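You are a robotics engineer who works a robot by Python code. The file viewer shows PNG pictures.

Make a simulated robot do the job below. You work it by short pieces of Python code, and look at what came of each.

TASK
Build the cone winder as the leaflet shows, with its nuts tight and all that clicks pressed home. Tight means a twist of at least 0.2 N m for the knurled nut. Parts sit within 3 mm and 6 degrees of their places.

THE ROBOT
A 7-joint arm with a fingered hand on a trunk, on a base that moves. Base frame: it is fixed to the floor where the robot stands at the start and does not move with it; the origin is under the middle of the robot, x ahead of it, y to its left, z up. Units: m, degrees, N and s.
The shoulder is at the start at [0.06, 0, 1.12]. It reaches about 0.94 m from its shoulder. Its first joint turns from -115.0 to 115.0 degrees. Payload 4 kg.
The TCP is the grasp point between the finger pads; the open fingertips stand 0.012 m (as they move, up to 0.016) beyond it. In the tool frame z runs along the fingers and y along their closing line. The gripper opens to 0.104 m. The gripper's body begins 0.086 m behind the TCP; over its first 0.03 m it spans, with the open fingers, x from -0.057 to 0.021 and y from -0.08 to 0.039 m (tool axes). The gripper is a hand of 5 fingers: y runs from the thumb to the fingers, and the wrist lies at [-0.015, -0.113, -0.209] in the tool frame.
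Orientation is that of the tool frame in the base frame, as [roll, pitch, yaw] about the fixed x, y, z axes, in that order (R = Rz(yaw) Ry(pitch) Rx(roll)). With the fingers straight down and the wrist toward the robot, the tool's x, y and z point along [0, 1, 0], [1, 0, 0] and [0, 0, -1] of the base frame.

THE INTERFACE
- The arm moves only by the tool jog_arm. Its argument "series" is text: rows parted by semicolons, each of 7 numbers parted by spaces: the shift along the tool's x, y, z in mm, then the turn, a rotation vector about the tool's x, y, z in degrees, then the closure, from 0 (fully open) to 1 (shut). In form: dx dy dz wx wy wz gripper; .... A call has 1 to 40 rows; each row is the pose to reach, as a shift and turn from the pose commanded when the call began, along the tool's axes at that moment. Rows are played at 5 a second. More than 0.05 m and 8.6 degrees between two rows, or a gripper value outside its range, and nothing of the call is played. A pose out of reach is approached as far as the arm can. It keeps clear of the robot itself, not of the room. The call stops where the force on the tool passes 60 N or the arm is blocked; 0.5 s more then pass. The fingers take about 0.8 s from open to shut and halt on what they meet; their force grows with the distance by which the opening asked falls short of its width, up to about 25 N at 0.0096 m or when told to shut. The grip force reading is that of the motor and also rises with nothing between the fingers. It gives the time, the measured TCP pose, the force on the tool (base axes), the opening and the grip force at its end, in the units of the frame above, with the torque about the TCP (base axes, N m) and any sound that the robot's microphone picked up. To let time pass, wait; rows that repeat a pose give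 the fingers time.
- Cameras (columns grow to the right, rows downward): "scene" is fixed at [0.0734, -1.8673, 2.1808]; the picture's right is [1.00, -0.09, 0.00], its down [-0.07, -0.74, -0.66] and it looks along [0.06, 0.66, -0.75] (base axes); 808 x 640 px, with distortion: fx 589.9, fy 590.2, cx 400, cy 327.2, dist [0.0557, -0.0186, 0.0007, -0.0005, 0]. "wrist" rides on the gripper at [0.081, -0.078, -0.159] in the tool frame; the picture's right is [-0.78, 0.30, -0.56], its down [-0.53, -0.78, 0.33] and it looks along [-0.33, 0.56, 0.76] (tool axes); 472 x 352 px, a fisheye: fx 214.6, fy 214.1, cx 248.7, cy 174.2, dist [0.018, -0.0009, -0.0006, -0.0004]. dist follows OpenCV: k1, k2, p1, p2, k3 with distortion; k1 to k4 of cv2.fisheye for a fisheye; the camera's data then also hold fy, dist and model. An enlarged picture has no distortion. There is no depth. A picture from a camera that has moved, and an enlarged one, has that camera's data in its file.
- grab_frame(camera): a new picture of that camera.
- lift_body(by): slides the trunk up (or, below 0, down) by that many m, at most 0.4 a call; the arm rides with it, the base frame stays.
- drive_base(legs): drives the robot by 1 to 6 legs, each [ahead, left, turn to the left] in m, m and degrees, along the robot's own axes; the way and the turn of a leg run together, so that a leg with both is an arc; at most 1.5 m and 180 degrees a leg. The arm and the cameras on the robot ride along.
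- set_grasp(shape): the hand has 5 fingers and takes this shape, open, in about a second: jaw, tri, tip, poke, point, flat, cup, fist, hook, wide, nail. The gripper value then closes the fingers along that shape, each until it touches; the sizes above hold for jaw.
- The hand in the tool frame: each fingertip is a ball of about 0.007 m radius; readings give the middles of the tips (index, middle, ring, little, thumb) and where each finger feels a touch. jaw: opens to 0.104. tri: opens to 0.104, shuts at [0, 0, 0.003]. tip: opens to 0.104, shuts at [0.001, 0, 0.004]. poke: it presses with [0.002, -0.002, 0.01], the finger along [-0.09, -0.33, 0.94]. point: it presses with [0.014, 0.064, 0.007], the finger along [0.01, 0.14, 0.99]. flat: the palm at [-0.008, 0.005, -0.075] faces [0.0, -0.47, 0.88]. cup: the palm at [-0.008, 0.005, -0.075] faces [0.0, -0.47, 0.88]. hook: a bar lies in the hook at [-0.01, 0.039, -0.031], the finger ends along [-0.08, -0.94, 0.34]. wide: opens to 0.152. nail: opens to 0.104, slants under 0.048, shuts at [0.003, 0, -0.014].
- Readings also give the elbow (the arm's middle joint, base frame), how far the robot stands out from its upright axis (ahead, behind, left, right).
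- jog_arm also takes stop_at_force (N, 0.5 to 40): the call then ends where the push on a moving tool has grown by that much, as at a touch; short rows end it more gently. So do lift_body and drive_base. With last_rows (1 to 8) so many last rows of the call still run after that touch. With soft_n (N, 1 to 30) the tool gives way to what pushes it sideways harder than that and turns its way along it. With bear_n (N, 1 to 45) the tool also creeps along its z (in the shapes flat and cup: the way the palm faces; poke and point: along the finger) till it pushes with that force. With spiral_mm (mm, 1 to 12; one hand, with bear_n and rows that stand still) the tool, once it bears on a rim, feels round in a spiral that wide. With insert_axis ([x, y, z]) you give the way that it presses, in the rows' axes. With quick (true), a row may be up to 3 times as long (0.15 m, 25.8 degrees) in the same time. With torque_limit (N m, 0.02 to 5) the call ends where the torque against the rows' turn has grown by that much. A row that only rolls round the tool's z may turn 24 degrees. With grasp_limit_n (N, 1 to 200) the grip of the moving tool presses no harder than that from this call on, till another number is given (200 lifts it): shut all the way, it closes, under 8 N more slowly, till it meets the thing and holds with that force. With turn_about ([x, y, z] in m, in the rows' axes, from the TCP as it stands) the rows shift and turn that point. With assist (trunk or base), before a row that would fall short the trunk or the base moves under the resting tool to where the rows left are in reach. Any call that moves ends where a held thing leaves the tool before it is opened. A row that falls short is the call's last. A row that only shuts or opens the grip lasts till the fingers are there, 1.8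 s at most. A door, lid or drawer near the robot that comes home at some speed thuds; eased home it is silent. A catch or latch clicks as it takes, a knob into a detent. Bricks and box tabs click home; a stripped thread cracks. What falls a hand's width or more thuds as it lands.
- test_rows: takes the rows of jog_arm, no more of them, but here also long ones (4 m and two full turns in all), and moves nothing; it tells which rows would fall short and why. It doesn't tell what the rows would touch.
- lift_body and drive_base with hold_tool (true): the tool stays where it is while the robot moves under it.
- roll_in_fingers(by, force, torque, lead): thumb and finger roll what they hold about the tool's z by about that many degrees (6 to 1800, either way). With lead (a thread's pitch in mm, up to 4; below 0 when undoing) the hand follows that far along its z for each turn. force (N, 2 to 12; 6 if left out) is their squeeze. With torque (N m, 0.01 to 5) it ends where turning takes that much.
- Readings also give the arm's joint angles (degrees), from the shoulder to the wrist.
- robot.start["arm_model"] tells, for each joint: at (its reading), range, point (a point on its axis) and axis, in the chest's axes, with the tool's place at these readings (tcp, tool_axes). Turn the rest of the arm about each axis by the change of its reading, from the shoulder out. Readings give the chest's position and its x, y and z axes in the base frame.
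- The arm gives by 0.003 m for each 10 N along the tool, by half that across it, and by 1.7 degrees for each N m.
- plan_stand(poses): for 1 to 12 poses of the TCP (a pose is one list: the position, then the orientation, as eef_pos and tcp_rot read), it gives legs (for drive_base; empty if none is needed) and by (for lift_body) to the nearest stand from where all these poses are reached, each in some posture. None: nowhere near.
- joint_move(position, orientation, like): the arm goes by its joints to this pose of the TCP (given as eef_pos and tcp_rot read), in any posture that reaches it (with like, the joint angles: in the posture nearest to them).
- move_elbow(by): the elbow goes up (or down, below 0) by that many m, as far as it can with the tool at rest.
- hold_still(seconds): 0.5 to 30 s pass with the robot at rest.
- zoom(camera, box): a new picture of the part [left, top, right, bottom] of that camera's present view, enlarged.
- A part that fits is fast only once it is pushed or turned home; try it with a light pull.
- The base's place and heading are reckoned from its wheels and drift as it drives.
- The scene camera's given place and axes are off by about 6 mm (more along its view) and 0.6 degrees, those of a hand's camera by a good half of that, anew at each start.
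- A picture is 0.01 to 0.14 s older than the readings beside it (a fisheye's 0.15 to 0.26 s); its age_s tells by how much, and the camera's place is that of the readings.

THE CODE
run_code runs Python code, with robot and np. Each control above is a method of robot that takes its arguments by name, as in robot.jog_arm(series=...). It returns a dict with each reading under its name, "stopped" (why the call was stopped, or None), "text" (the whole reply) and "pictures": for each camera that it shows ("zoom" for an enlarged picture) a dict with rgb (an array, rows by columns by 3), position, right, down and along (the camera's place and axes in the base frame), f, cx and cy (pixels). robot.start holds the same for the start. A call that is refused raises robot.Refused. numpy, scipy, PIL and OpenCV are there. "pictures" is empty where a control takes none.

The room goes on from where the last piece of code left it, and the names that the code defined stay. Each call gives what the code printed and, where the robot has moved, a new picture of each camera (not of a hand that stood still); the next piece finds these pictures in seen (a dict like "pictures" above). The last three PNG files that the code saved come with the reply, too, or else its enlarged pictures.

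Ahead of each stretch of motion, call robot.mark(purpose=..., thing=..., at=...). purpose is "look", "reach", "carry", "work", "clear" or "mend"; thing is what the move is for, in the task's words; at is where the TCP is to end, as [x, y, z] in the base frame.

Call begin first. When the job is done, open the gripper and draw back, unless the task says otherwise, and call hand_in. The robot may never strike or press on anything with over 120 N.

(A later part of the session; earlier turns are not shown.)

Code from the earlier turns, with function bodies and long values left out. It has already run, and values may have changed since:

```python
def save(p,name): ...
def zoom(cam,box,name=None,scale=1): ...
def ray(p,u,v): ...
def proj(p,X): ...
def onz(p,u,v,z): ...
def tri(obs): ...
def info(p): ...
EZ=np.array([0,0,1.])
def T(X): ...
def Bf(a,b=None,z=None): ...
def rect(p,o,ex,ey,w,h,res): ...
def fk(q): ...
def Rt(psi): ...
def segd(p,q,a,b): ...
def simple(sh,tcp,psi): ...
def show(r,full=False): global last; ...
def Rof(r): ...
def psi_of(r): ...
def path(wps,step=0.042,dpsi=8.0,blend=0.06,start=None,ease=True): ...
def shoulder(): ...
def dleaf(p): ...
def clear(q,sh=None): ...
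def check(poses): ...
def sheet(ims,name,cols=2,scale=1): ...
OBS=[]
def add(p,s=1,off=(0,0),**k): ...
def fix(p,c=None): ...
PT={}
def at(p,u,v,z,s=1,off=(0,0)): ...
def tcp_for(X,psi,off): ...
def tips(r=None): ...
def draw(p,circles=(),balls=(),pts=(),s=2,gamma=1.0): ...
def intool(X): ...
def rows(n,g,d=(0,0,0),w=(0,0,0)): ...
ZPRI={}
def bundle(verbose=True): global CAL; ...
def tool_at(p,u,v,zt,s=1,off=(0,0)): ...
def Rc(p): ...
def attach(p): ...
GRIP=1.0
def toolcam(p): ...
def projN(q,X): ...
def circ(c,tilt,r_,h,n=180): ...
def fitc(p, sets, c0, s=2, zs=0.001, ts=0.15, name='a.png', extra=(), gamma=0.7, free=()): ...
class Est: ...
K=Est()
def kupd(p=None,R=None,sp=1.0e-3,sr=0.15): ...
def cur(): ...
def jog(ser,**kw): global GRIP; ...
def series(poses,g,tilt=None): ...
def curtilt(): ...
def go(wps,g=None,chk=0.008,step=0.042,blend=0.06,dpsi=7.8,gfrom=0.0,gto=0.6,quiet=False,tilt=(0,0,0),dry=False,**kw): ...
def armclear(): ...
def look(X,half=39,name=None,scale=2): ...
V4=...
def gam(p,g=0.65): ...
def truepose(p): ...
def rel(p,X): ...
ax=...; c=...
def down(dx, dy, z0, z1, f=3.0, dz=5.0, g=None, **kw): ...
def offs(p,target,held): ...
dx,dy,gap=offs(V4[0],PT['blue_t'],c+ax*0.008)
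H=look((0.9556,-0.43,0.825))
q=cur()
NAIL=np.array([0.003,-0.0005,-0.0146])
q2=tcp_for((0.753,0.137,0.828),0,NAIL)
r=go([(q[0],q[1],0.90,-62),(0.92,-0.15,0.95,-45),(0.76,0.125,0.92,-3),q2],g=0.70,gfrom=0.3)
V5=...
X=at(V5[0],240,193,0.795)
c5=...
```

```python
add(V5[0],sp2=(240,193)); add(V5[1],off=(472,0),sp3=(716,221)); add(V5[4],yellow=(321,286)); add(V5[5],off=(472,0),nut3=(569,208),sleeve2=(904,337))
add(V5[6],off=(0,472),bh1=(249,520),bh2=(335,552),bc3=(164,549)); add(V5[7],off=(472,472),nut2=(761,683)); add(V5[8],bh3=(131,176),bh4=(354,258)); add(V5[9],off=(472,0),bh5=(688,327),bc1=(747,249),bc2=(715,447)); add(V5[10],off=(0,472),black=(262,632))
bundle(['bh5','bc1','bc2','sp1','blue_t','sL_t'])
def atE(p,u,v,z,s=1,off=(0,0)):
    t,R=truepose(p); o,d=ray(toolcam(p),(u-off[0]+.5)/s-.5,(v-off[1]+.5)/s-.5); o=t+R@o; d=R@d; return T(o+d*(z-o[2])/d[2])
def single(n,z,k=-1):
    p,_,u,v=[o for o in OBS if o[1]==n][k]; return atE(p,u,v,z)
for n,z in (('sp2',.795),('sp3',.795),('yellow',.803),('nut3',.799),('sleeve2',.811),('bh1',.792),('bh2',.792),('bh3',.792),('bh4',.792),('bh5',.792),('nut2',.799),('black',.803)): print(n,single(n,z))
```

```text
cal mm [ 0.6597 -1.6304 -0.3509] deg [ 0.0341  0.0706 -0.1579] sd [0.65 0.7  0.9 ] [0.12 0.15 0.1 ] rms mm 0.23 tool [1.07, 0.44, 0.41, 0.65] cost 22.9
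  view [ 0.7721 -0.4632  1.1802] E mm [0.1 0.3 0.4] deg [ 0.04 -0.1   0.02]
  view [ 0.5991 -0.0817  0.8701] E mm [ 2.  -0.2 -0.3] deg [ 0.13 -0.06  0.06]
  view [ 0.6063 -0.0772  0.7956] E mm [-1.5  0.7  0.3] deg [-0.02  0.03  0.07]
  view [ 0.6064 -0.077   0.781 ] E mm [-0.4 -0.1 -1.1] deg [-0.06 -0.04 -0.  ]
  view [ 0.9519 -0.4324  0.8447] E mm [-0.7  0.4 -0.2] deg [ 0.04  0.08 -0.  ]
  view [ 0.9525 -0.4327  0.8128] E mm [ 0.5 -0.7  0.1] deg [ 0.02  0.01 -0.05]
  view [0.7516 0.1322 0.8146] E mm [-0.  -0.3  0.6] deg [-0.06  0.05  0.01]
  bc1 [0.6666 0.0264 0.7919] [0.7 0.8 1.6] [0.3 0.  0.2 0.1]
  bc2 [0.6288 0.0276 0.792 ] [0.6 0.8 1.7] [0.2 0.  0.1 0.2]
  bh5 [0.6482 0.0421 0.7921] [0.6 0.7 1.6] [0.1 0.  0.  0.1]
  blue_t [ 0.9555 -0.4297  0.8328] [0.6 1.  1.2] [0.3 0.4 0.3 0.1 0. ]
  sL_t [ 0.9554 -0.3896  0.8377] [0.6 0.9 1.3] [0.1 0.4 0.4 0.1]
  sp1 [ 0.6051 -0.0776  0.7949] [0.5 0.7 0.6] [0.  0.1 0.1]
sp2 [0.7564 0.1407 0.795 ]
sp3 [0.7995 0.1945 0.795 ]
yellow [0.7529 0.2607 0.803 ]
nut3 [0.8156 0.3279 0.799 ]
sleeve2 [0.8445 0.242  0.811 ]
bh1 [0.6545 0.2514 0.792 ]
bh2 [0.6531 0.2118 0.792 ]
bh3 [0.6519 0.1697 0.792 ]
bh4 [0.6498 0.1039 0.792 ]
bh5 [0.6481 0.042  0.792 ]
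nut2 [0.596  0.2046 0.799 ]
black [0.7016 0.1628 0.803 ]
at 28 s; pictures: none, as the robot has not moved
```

```python
ZT=0.787
def pick_nail(p,X,surf=ZT,grip=5,off=(0.003,-0.0005),lift=True,thing=None,dest=None):
    dx,dy,gap=offs(p,(X[0],X[1],surf),np.array([off[0],off[1],-0.0073]))
    v=K.R.T@(-EZ); g=GRIP
    zs=[gap*0.45,gap-6,gap-2] if gap>22 else [gap-6,gap-2]
    jog('; '.join('%.2f %.2f %.2f 0 0 0 %.4f'%(dx+v[0]*z,dy+v[1]*z,v[2]*z,g) for z in zs))
    r=jog(rows(3,g)+'; '+rows(2,1.0),bear_n=3,grasp_limit_n=grip); print('   ',tips(),r.get('touch'),r.get('mean force'))
    if lift:
        if thing: robot.mark(purpose='carry',thing=thing,at=Bf(dest).tolist())
        r=jog('0 0 -6 0 0 0 1; 0 0 -14 0 0 0 1; 0 0 -22 0 0 0 1'); print('   ',tips(),r.get('touch'))
    return r
r=pick_nail(V5[0],single('sp2',.795),thing='white spacer',dest=(0.956,-0.472,0.815))
H=look(T(K.p+[0,0,0.012]),30); sheet([gam(H)],'a.png',1,2)
```

```text
shift tool mm [5.81 5.34] gap 35.5
t 29.4 T [0.7541 0.1388 0.781 ] psi -0.1 zax [-0.    -0.002] F [-1.  -0.6  0.7] M [ 0.01 -0.01 -0.04] op 0.0309 gf 0.1 stop None
   est [ 0.7565  0.1385  0.7809 -0.0616] innov mm [-3.5  0.4  0.2]
t 31.0 T [0.7539 0.1394 0.781 ] psi -0.1 zax [ 0.002 -0.   ] F [ 0.  -0.2  3. ] M [-0.   -0.03  0.02] op 0.0155 gf 4.5 stop None
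   est [ 0.7555  0.1389  0.781  -0.0928] innov mm [-2.6  0.9  0.1]
    (array([ 0.004 ,  0.0139, -0.013 ]), array([ 0.0014, -0.0174, -0.0155]), array([ 0.0027, -0.0017, -0.0142])) [[0.0057, 0.0087, -0.0082], None, None, None, [0.0024, -0.011, -0.014]] [0.45, -0.13, 2.87]
t 32.2 T [0.7562 0.1388 0.7996] psi -0.1 zax [ 0.002 -0.002] F [-0.3  0.1  0.3] M [-0.04  0.01  0.04] op 0.0148 gf 5.2 stop None
   est [ 0.7557  0.1388  0.8013 -0.0962] innov mm [ 0.8 -0.  -3.4]
    (array([ 0.004 ,  0.0139, -0.013 ]), array([ 0.0026, -0.015 , -0.0151]), array([ 0.0033, -0.0006, -0.014 ])) [[0.0012, 0.0094, -0.0128], None, None, None, [0.0027, -0.0094, -0.014]]
at 32 s; pictures: scene, wrist, a.png
```

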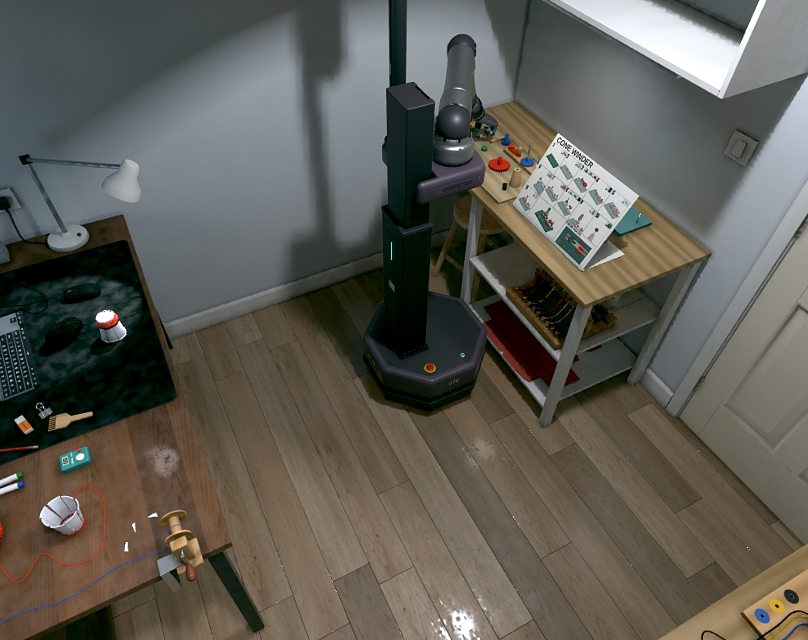

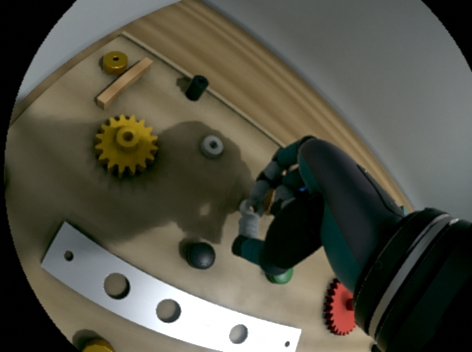

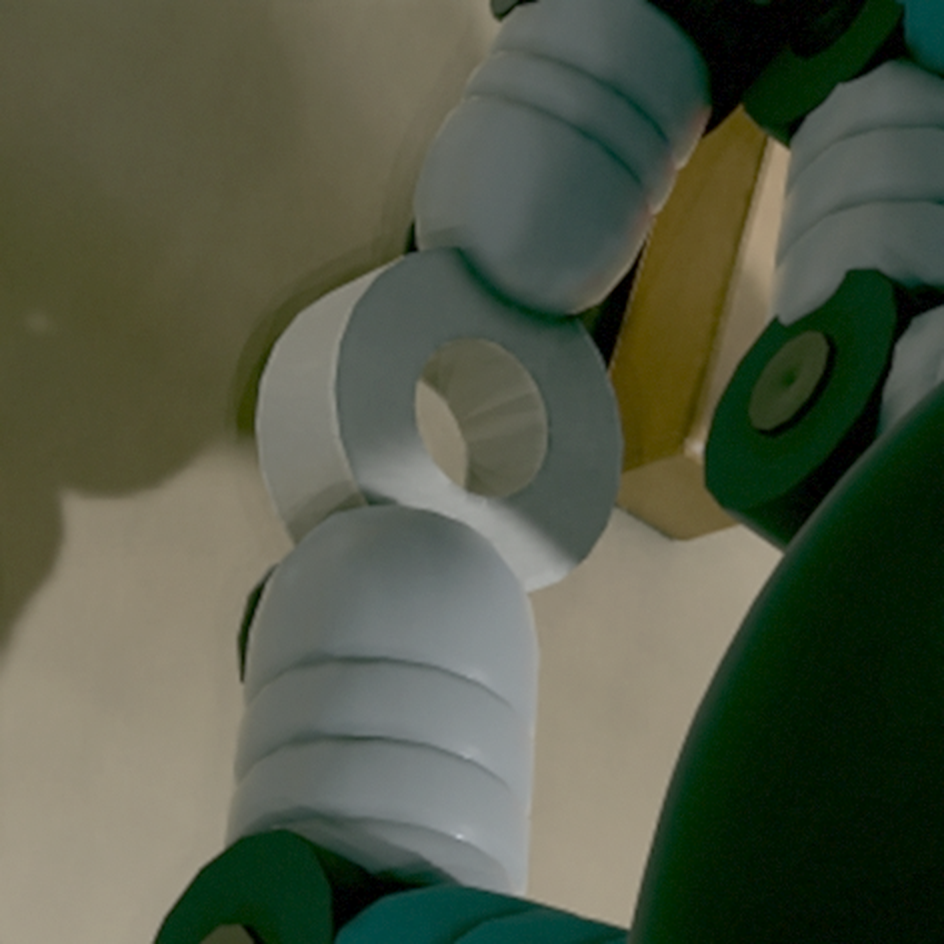

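```python
def to_plate(X,off,psi,zc=0.95,via=None,**kw):
    q=tcp_for(X,psi,off); c=cur(); q[2]+=0.003
    w=via or [(c[0]+0.005,c[1]-0.005,zc-0.02,c[3]),(0.92,-0.15,zc,psi*0.8+c[3]*0.2)]
    return go(w+[(q[0]-0.003,q[1]+0.03,max(q[2]+0.045,zc-0.04),psi),q],**kw)
def plate_views(X):
    return [look(X),look((1.010,-0.3225,0.794)),look((0.875,-0.345,0.80)),look((0.8835,-0.44,0.794),45),look((1.010,-0.622,0.794))]
r=to_plate(PT['yel_t']+[0,0,0.021],(0.0025,-0.001,-0.006),-62)
V6=plate_views(PT['yel_t']); sheet([gam(V6[0])],'a.png',1,2); sheet([gam(p) for p in V6[1:]],'b.png')
```

```text
rows 21 min leaf/back/left/cup/reach [0.055 0.063 0.138 0.081 0.094] [20 20  0 15 20]
t 36.9 T [ 0.955  -0.4729  0.8518] psi -61.7 zax [-0.003  0.002] F [0.2 0.5 0.3] M [-0.01  0.   -0.01] op 0.0141 gf 5.4 stop None
   est [  0.9547  -0.4731   0.8513 -61.8204] innov mm [1.  0.8 1.8]
   q [0.4, 73.7, -11.5, 61.4, -40.7, 32.0, 92.3] elbow [ 0.6418 -0.3199  1.304 ] ideal [ 0.6414 -0.3531  1.307 ] armclear 0.057
at 37 s; pictures: scene, wrist, a.png, b.png
```

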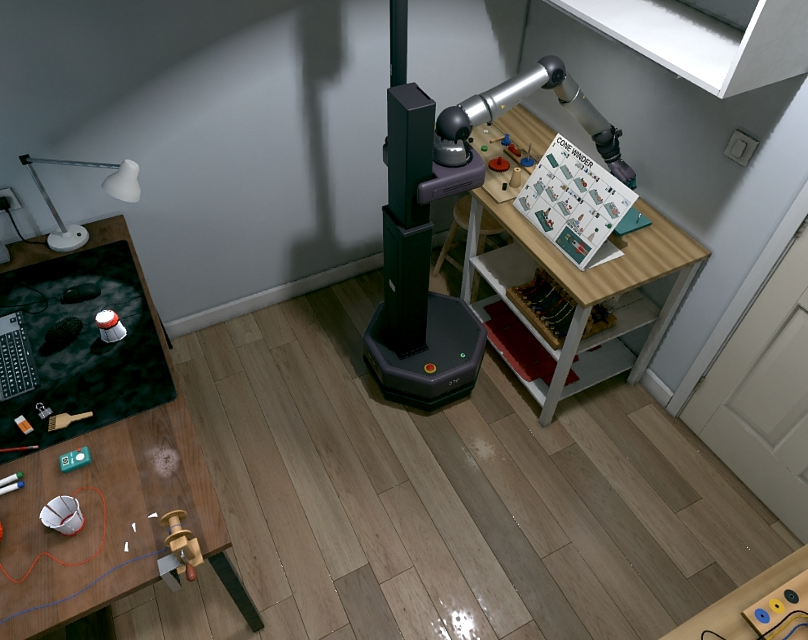

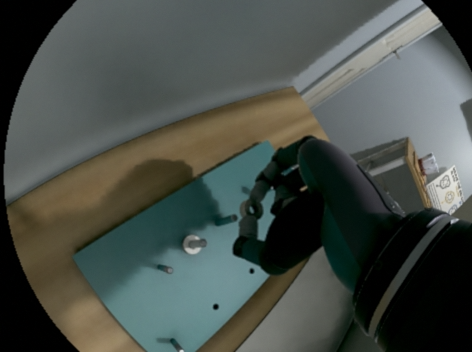

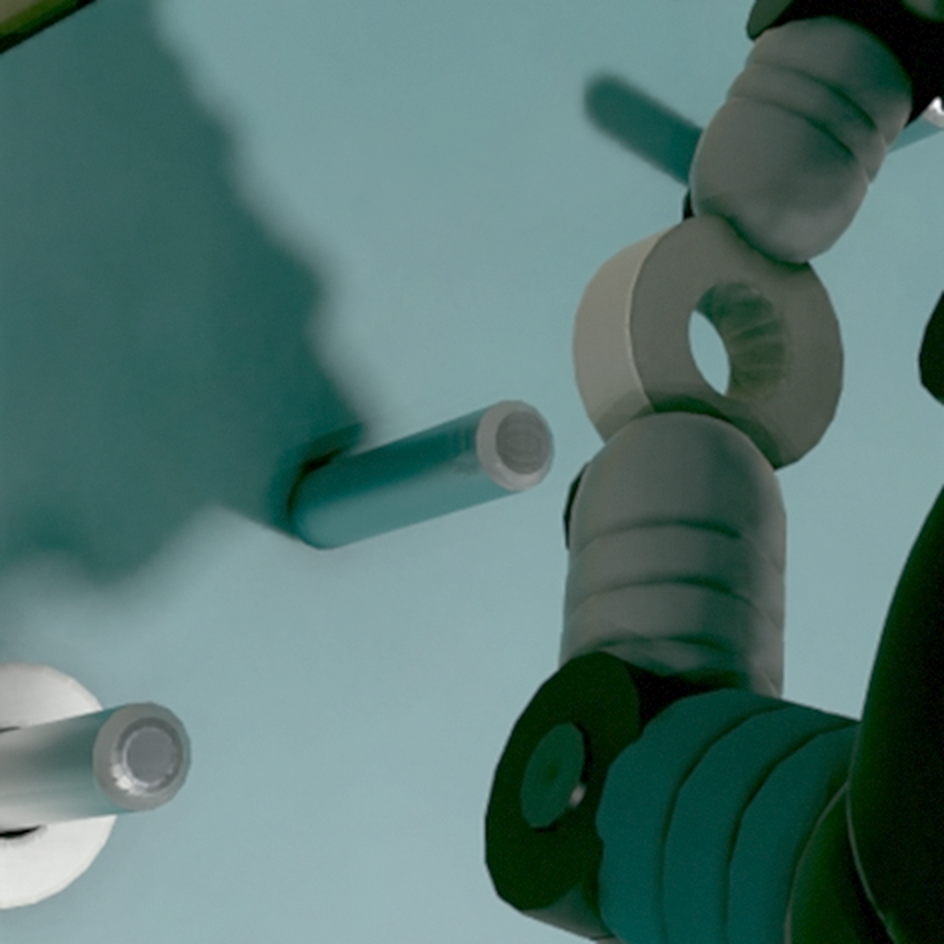

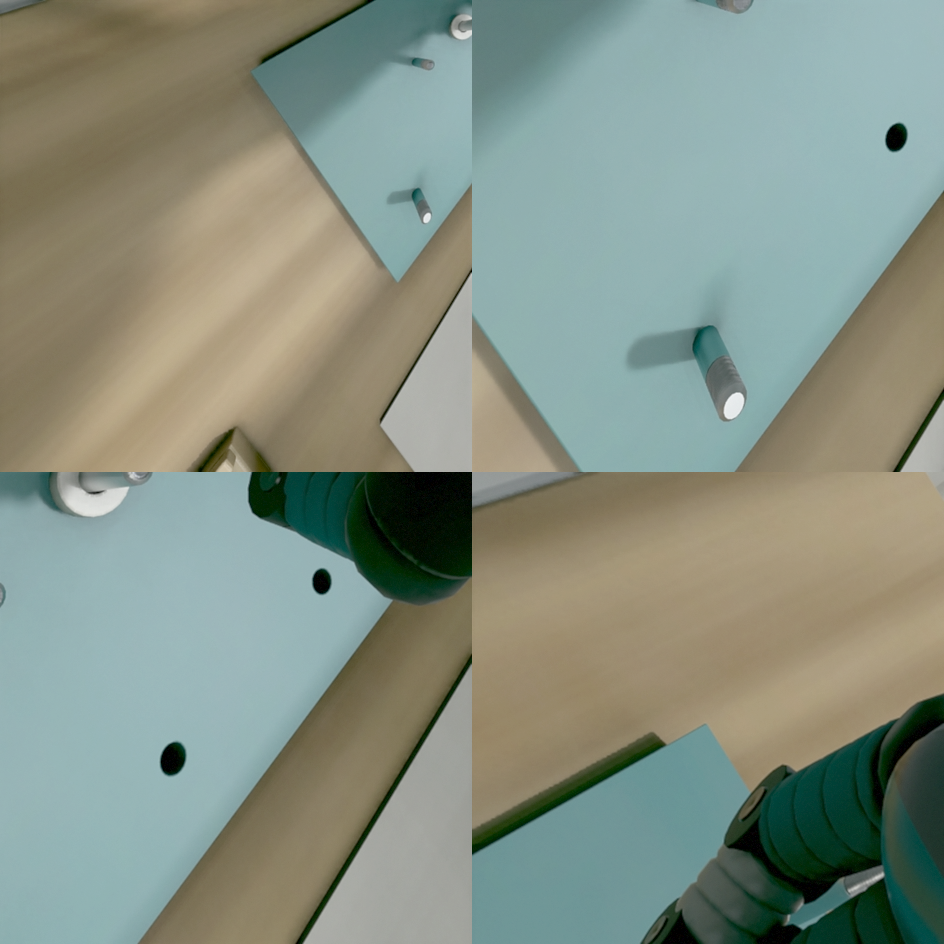

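```python
add(V6[0],2,yel_t=(520,443),blue_t=(149,755)); add(V6[1],cBL=(252,72)); add(V6[2],off=(472,0),ten_t=(734,405),h1=(896,137)); add(V6[3],off=(0,472),h1=(173,758),h2=(322,581)); add(V6[4],off=(472,472),cBR=(705,724))
bundle(['yel_t','blue_t','red_t'])
c,ax=fitc(V6[0],[(0.010,0,[(629,315),(638,270),(668,230),(700,215),(812,266),(838,315),(843,370),(828,425),(795,461),(652,410),(634,365)]),
(0.0045,0,[(732,283),(700,298),(689,335),(698,370),(722,394),(752,401),(778,385),(786,345),(773,305)]),
(0.010,0.008,[(573,350),(581,300),(605,263),(630,246),(582,400),(600,435)])],np.array([0.003,0,-0.014]),name='b.png')
dx,dy,gap=offs(V6[0],PT['yel_t'],c+ax*0.008)
r=down(dx,dy,gap-7,gap+19); print(tips(),r.get('touch'))
H=look(PT['yel_t']); sheet([gam(H)],'a.png',1,1.5)
```

```text
cal mm [ 0.7439 -1.1556 -0.3862] deg [ 0.1562  0.0481 -0.078 ] sd [0.64 0.68 0.9 ] [0.11 0.15 0.1 ] rms mm 0.24 tool [1.11, 0.47, 0.35, 0.68] cost 28.9
  view [ 0.7721 -0.4632  1.1802] E mm [0.1 0.2 0.3] deg [ 0.02 -0.1  -0.  ]
  view [ 0.5991 -0.0817  0.8701] E mm [ 2.  -0.2 -0.3] deg [ 0.11 -0.06  0.06]
  view [ 0.6063 -0.0772  0.7956] E mm [-1.6  0.7  0.3] deg [-0.02  0.03  0.07]
  view [ 0.6064 -0.077   0.781 ] E mm [-0.6 -0.1 -1.1] deg [-0.06 -0.04 -0.  ]
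  view [ 0.9519 -0.4324  0.8447] E mm [-0.9 -0.2 -1.2] deg [0.   0.07 0.08]
  view [ 0.9525 -0.4327  0.8128] E mm [ 0.4 -0.8 -0. ] deg [ 0.04  0.01 -0.04]
  view [0.7516 0.1322 0.8146] E mm [ 0.1 -0.4  0.6] deg [-0.06  0.04  0.02]
  view [ 0.9558 -0.4746  0.8518] E mm [0.4 0.8 1.3] deg [ 0.09  0.02 -0.12]
  blue_t [ 0.9551 -0.4305  0.8316] [0.5 0.9 1.1] [0.4 0.4 0.2 0.1 0.1 0. ]
  red_t [ 0.9553 -0.5393  0.8306] [0.9 1.  1.4] [0.4 0.3 0.1]
  yel_t [ 0.9551 -0.4726  0.8311] [0.6 0.9 1.2] [0.4 0.2 0.4 0.1]
centre mm [  1.28  -0.47 -13.12] axis [-0.011  0.003  1.   ] rms px 0.43 radii [10.0, 4.5, 10.0]
shift tool mm [-1.65 -1.19] gap 27.1
t 39.4 T [ 0.9538 -0.4745  0.8063] psi -61.6 zax [-0.002  0.001] F [ 0.4 -0.4  0.9] M [-0.01 -0.03  0.03] op 0.0142 gf 5.4 stop None
   est [  0.9534  -0.4738   0.8057 -61.6336] innov mm [ 0.6 -1.   0.9]
(array([ 0.004 ,  0.0139, -0.013 ]), array([ 0.0023, -0.0158, -0.0148]), array([ 0.0032, -0.001 , -0.0139])) [[0.0015, 0.0085, -0.0122], None, None, None, [0.0019, -0.0095, -0.0138]]
at 39 s; pictures: scene, wrist, b.png, a.png
```

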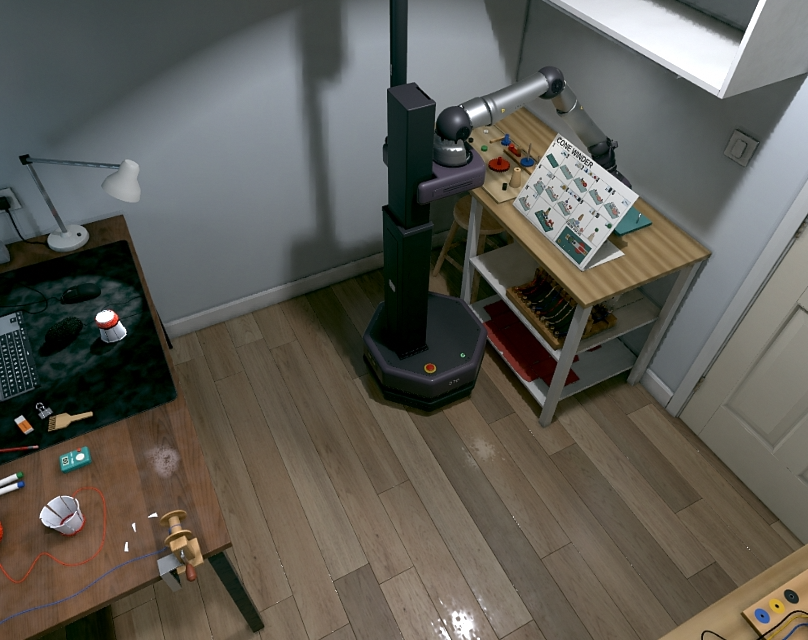

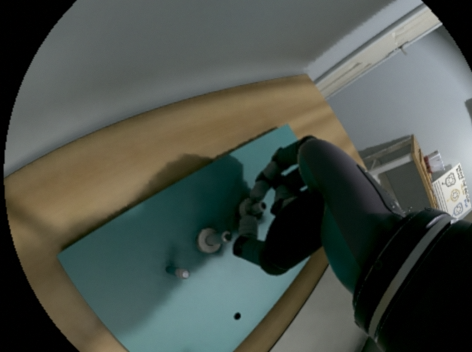

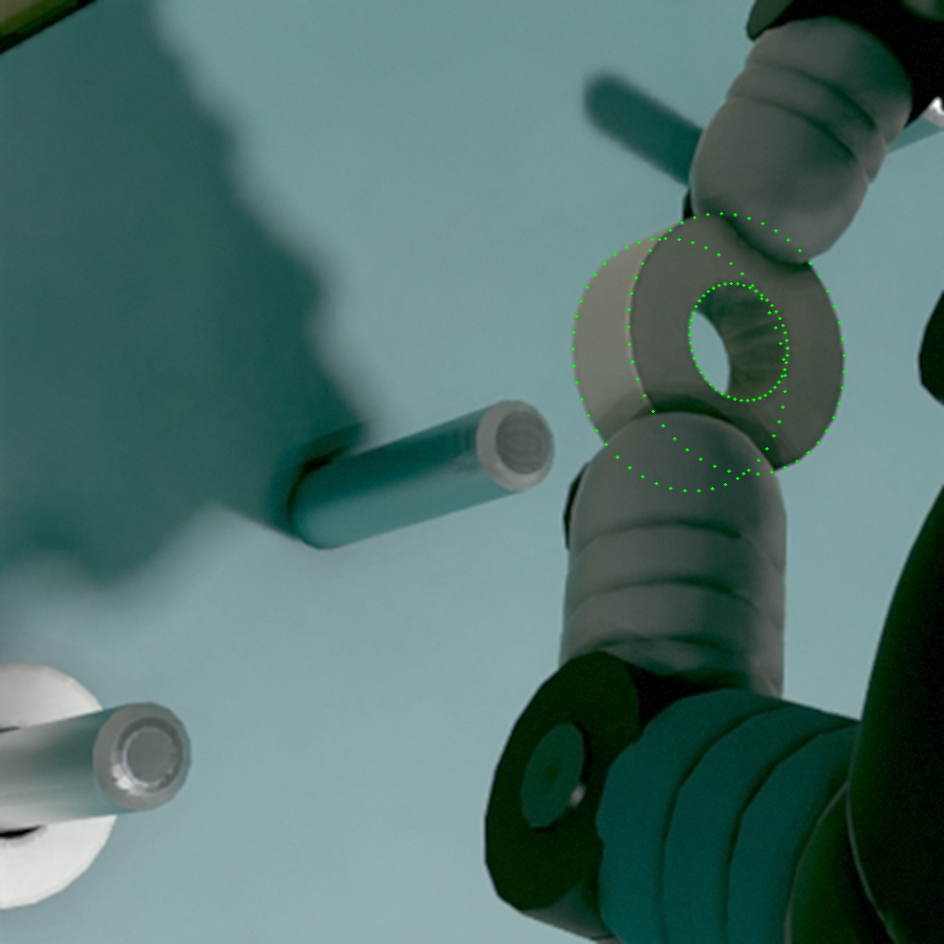

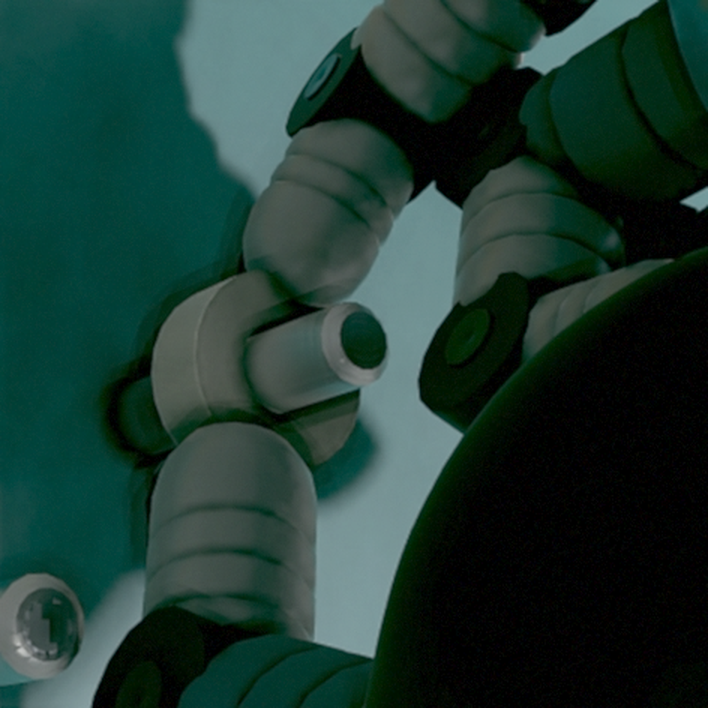

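```python
def release(thing,g,n=2):
    q=cur(); robot.mark(purpose='clear',thing=thing,at=Bf(q[0],q[1],q[2]+0.07).tolist())
    return jog(rows(n,g))
def to_tray(thing,X,off,psi,g,zc=0.95,zup=0.90,via=None,**kw):
    q=cur(); q2=tcp_for(X,psi,off); robot.mark(purpose='reach',thing=thing,at=Bf(q2[:3]).tolist())
    w=via or [(0.92,-0.15,zc,q[3]*0.75+psi*0.25)]
    kw.setdefault('gfrom',0.3)
    return go([(q[0],q[1],zup,q[3])]+w+[(q2[0]+0.005,q2[1]-0.01,max(zc-0.03,q2[2]+0.04),psi),q2],g=g,**kw)
release('white spacer',0.72)
to_tray('white spacer',(0.7995,0.1945,0.826),NAIL,0,0.70)
V7=[look((0.7995,0.1945,0.795)),look((0.753,0.261,0.80)),look((0.8156,0.328,0.80)),look((0.8445,0.242,0.81)),look((0.7016,0.163,0.80))]
sheet([gam(p,.8) for p in V7[:4]],'a.png'); sheet([gam(V7[4],.8)],'b.png',1)
```

```text
t 41.1 T [ 0.9535 -0.4745  0.8062] psi -61.7 zax [-0.002 -0.001] F [0.5 0.8 0.1] M [-0.02 -0.03 -0.02] op 0.0293 gf 0.0 stop None
   est [  0.9535  -0.4739   0.8056 -61.6366] innov mm [ 0.1 -0.7  0.8]
rows 22 min leaf/back/left/cup/reach [0.039 0.064 0.084 0.081 0.05 ] [ 0  0 21  5 21]
t 46.8 T [0.8007 0.193  0.8119] psi -0.2 zax [-0.003 -0.002] F [-0.1 -0.3 -0.4] M [ 0.01 -0.02  0.01] op 0.0312 gf 0.0 stop None
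   est [ 0.8005  0.1926  0.8118 -0.1249] innov mm [0.7 1.5 0.5]
   q [-52.1, 84.8, 1.0, 43.6, -51.3, 38.8, 89.6] elbow [ 0.5225 -0.0402  1.2376] ideal [ 0.5197 -0.0384  1.2389] armclear 0.348
at 47 s; pictures: scene, wrist, a.png, b.png
```

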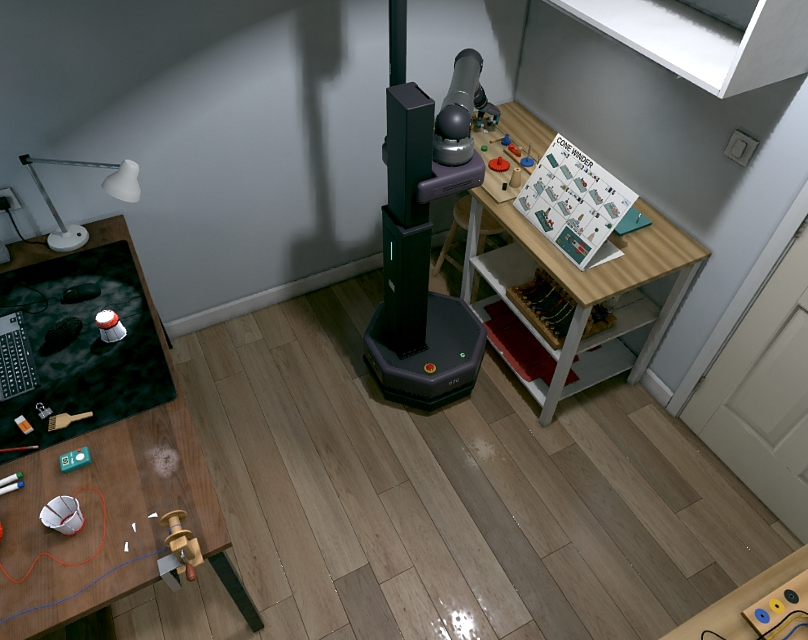

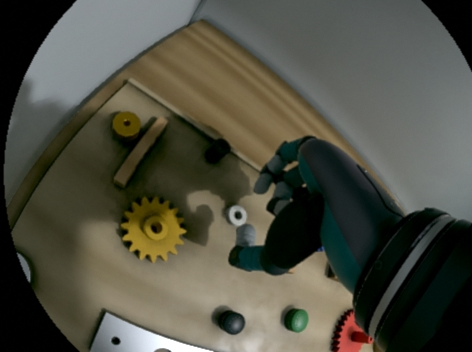

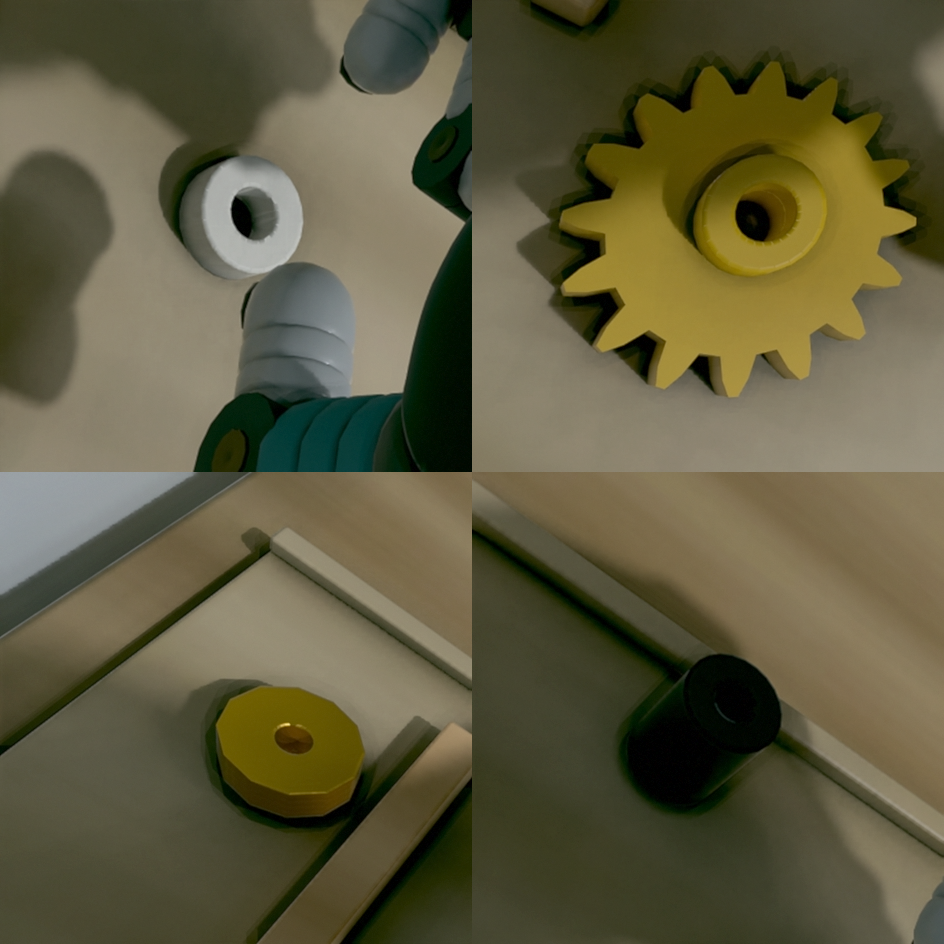

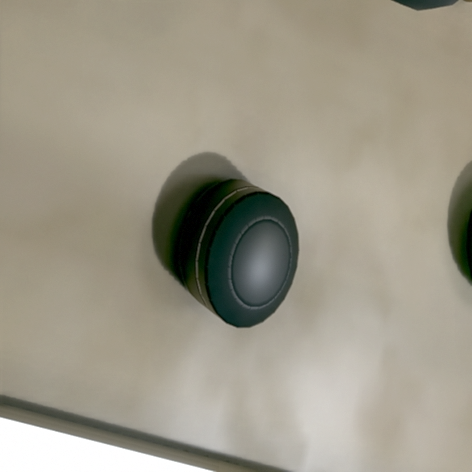

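```python
add(V7[0],sp3=(254,213)); add(V7[1],off=(472,0),yellow=(767,212)); add(V7[2],off=(0,472),nut3=(293,738)); add(V7[3],off=(472,472),sleeve2=(734,703)); add(V7[4],black=(260,263))
ZPRI['sp3']=(0.795,0.0005)
bundle(['sp3','yellow','nut3','sleeve2','black'])
print('wall',atE(V7[2],100,570,0.781,off=(0,472)),atE(V7[2],100,593,0.781,off=(0,472)))
r=pick_nail(V7[0],single('sp3',.795),thing='white spacer',dest=(0.955,-0.539,0.815))
assert 0.011<r['opening']<0.019
r=to_plate(PT['red_t']+[0,0,0.019],(0.002,-0.001,-0.006),-62)
V8=plate_views(PT['red_t']); V8[1]=look((0.955,-0.43,0.82),45); sheet([gam(V8[0])],'a.png',1,2); sheet([gam(p) for p in V8[1:]],'b.png')
```

```text
cal mm [ 0.7573 -1.3091 -0.6414] deg [ 0.1418  0.0903 -0.0767] sd [0.6  0.64 0.81] [0.11 0.14 0.09] rms mm 0.22 tool [1.08, 0.44, 0.37, 0.66] cost 30.5
  view [ 0.5991 -0.0817  0.8701] E mm [ 2.  -0.2 -0.3] deg [ 0.12 -0.05  0.06]
  view [ 0.6063 -0.0772  0.7956] E mm [-1.6  0.7  0.3] deg [-0.02  0.03  0.07]
  view [ 0.6064 -0.077   0.781 ] E mm [-0.5 -0.1 -1.1] deg [-0.05 -0.04 -0.  ]
  view [ 0.9519 -0.4324  0.8447] E mm [-1.  -0.2 -1.2] deg [0.01 0.07 0.08]
  view [ 0.9525 -0.4327  0.8128] E mm [ 0.4 -0.8 -0. ] deg [ 0.04  0.01 -0.04]
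  view [0.7516 0.1322 0.8146] E mm [ 0.2 -0.1  1.2] deg [ 0.   -0.02  0.05]
  view [ 0.9558 -0.4746  0.8518] E mm [0.4 0.8 1.3] deg [ 0.09  0.03 -0.12]
  view [0.8012 0.1943 0.8102] E mm [-0.2 -0.2 -0.6] deg [-0.01  0.03 -0.04]
  black [0.7023 0.1624 0.8012] [0.6 0.8 1.2] [0. 0.]
  nut3 [0.8155 0.328  0.8004] [1.1 1.5 1.8] [0.1 0.1]
  sleeve2 [0.8455 0.2423 0.8113] [1.2 0.9 1.1] [0.1 0.1]
  sp3 [0.8004 0.1947 0.795 ] [0.8 0.7 0.5] [0. 0.]
  yellow [0.7507 0.2595 0.8091] [0.7 0.8 1. ] [0. 0.]
wall [0.8359 0.3824 0.781 ] [0.831  0.3789 0.781 ]
shift tool mm [-2.35 -0.16] gap 29.9
t 47.7 T [0.8015 0.1905 0.784 ] psi -0.2 zax [-0.003 -0.002] F [-0.4 -0.   0.2] M [-0.04  0.05 -0.01] op 0.0312 gf 0.0 stop None
   est [ 0.8009  0.1908  0.7835 -0.1919] innov mm [ 0.9 -0.4  0.7]
t 49.6 T [0.801  0.1917 0.7813] psi -0.2 zax [-0.002  0.   ] F [ 0.6 -0.3  3.3] M [ 0.02 -0.07 -0.04] op 0.016 gf 5.1 stop None
   est [ 0.8009  0.1911  0.7813 -0.1985] innov mm [ 0.1  0.9 -2.2]
    (array([ 0.0033,  0.0141, -0.0142]), array([ 0.0017, -0.0169, -0.0157]), array([ 0.0025, -0.0014, -0.0149])) [[0.0053, 0.0126, -0.0094], None, None, None, [0.0037, -0.0109, -0.015]] [0.36, 0.12, 2.3]
t 50.7 T [0.8013 0.19   0.7991] psi -0.1 zax [-0.003 -0.002] F [-0.1  0.6  0. ] M [ 0.01 -0.01 -0.03] op 0.0146 gf 2.6 stop None
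   est [ 0.8011  0.1908  0.8011 -0.1508] innov mm [ 0.3 -1.2 -4.2]
    (array([ 0.0028,  0.0141, -0.0122]), array([ 0.0028, -0.0158, -0.0152]), array([ 0.0028, -0.0009, -0.0137])) [[0.0058, 0.0078, -0.0139], None, None, None, [0.0053, -0.0098, -0.0153]]
rows 23 min leaf/back/left/cup/reach [0.051 0.063 0.086 0.079 0.052] [22 22  0 16  0]
t 56.8 T [ 0.9556 -0.5426  0.8494] psi -61.9 zax [ 0. -0.] F [0.  0.1 0.7] M [ 0.   -0.05  0.03] op 0.0146 gf 2.8 stop None
   est [  0.9553  -0.5422   0.8488 -61.9309] innov mm [ 1.6 -1.7  2.6]
   q [7.1, 75.9, -11.6, 57.4, -38.9, 29.6, 85.6] elbow [ 0.6433 -0.3567  1.2947] ideal [ 0.6376 -0.3913  1.2944] armclear 0.054
at 57 s; pictures: scene, wrist, a.png, b.png
```

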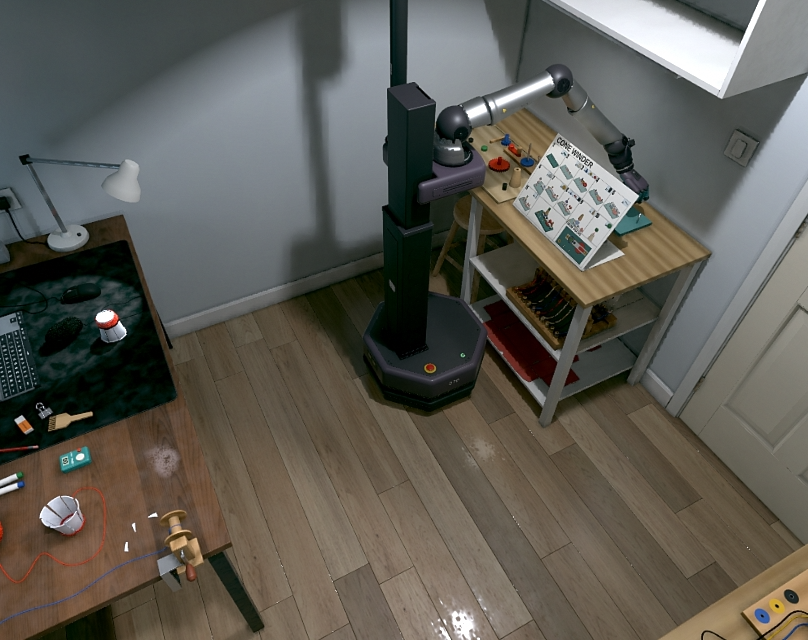

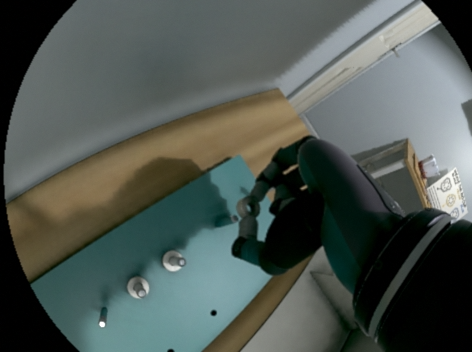

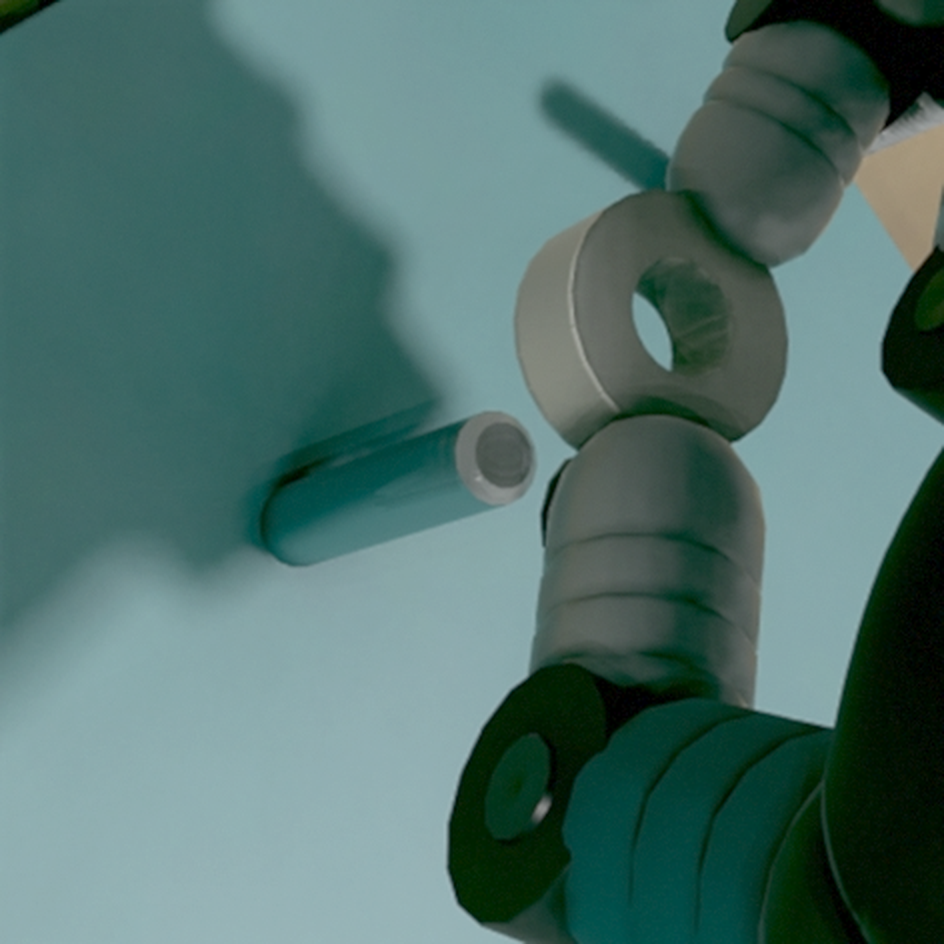

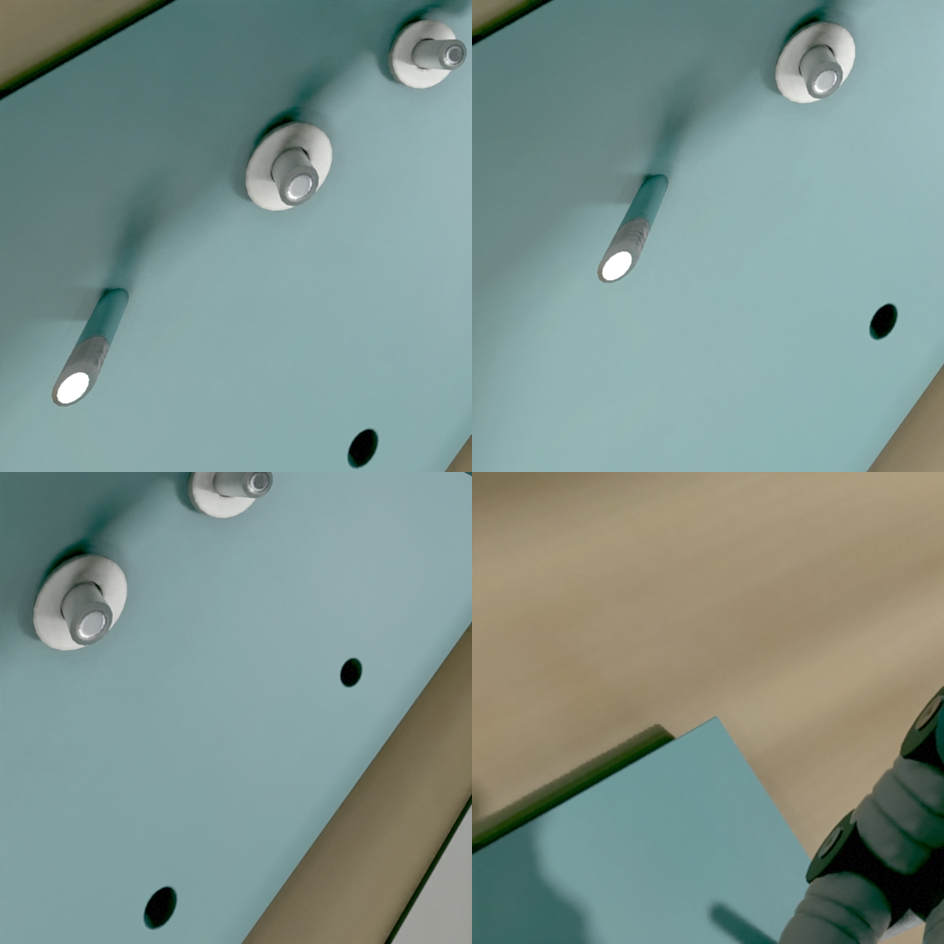

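```python
add(V8[0],2,red_t=(504,455)); add(V8[1],yel_t=(454,54),blue_t=(301,186),sL_t=(73,388)); add(V8[3],off=(0,472),h1=(160,907),h2=(351,672)); add(V8[4],off=(472,472),cBR=(717,716))
bundle(['yel_t','blue_t','red_t','sL_t','sR_t'])
c,ax=fitc(V8[0],[(0.010,0,[(570,295),(578,248),(603,211),(640,193),(680,193),(772,275),(786,320),(784,370),(766,415),(738,438),(617,410),(583,360)]),
(0.0045,0,[(680,258),(645,272),(633,305),(641,342),(665,369),(695,375),(722,360),(732,325),(718,280)]),
(0.010,0.008,[(514,325),(522,275),(548,240),(572,225),(525,378),(550,422),(572,445)])],np.array([0.004,0,-0.015]),name='b.png')
dx,dy,gap=offs(V8[0],PT['red_t'],c+ax*0.008)
r=down(dx,dy,gap-7,gap+19,f=2.5); print(tips(),r.get('touch'))
H=look(PT['red_t']); sheet([gam(H)],'a.png',1,1.5)
```

```text
cal mm [ 0.697  -1.6415 -0.5315] deg [ 0.0413  0.0981 -0.1339] sd [0.6  0.62 0.8 ] [0.1  0.14 0.09] rms mm 0.24 tool [1.05, 0.42, 0.42, 0.64] cost 35.9
  view [ 0.6063 -0.0772  0.7956] E mm [-1.5  0.7  0.3] deg [-0.02  0.02  0.06]
  view [ 0.6064 -0.077   0.781 ] E mm [-0.4 -0.1 -1.1] deg [-0.06 -0.05 -0.01]
  view [ 0.9519 -0.4324  0.8447] E mm [-1.   0.3 -0.7] deg [0.02 0.06 0.1 ]
  view [ 0.9525 -0.4327  0.8128] E mm [ 0.2 -0.6  0.1] deg [ 0.02  0.01 -0.04]
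  view [0.7516 0.1322 0.8146] E mm [ 0.2 -0.2  1.2] deg [ 0.   -0.01  0.04]
  view [ 0.9558 -0.4746  0.8518] E mm [0.4 1.4 1.9] deg [ 0.11 -0.01 -0.1 ]
  view [0.8012 0.1943 0.8102] E mm [-0.2 -0.2 -0.6] deg [-0.01  0.02 -0.04]
  view [ 0.956  -0.5415  0.8488] E mm [ 0.  -1.5 -1.1] deg [-0.07  0.07  0.01]
  blue_t [ 0.9553 -0.4296  0.8328] [0.5 0.7 1. ] [0.4 0.4 0.2 0.1 0.  0.  0.1]
  red_t [ 0.9552 -0.538   0.8324] [0.6 0.9 1.1] [0.4 0.3 0.3 0. ]
  sL_t [ 0.9553 -0.3893  0.8381] [0.5 0.7 1. ] [0.1 0.7 0.1 0.1 0.1]
  sR_t [ 0.9552 -0.5999  0.837 ] [1.1 1.  1.4] [0.2 0.1]
  yel_t [ 0.9553 -0.4716  0.8324] [0.5 0.8 1. ] [0.4 0.2 0.4 0.  0. ]
centre mm [  4.94  -0.35 -13.55] axis [-0.01  -0.037  0.999] rms px 0.58 radii [10.0, 4.5, 10.0]
shift tool mm [-3.27 -4.1 ] gap 20.9
t 59.3 T [ 0.9499 -0.5388  0.8139] psi -62.1 zax [0.002 0.001] F [-1.4 -2.6 -2. ] M [0.02 0.   0.  ] op 0.0141 gf 3.7 stop stopped in row 7: the force on the tool changed by as much as was asked; the commanded pose now lies on the row's line, as far along as the tool got
   est [  0.9504  -0.5394   0.8139 -62.0803] innov mm [-0.9  1.   5. ]
(array([ 0.003 ,  0.0128, -0.0135]), array([ 0.0031, -0.0158, -0.014 ]), array([ 0.003 , -0.0015, -0.0138])) [[0.0047, 0.0094, -0.0124], None, None, None, [0.0041, -0.0099, -0.0155]]
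at 59 s; pictures: scene, wrist, b.png, a.png
```

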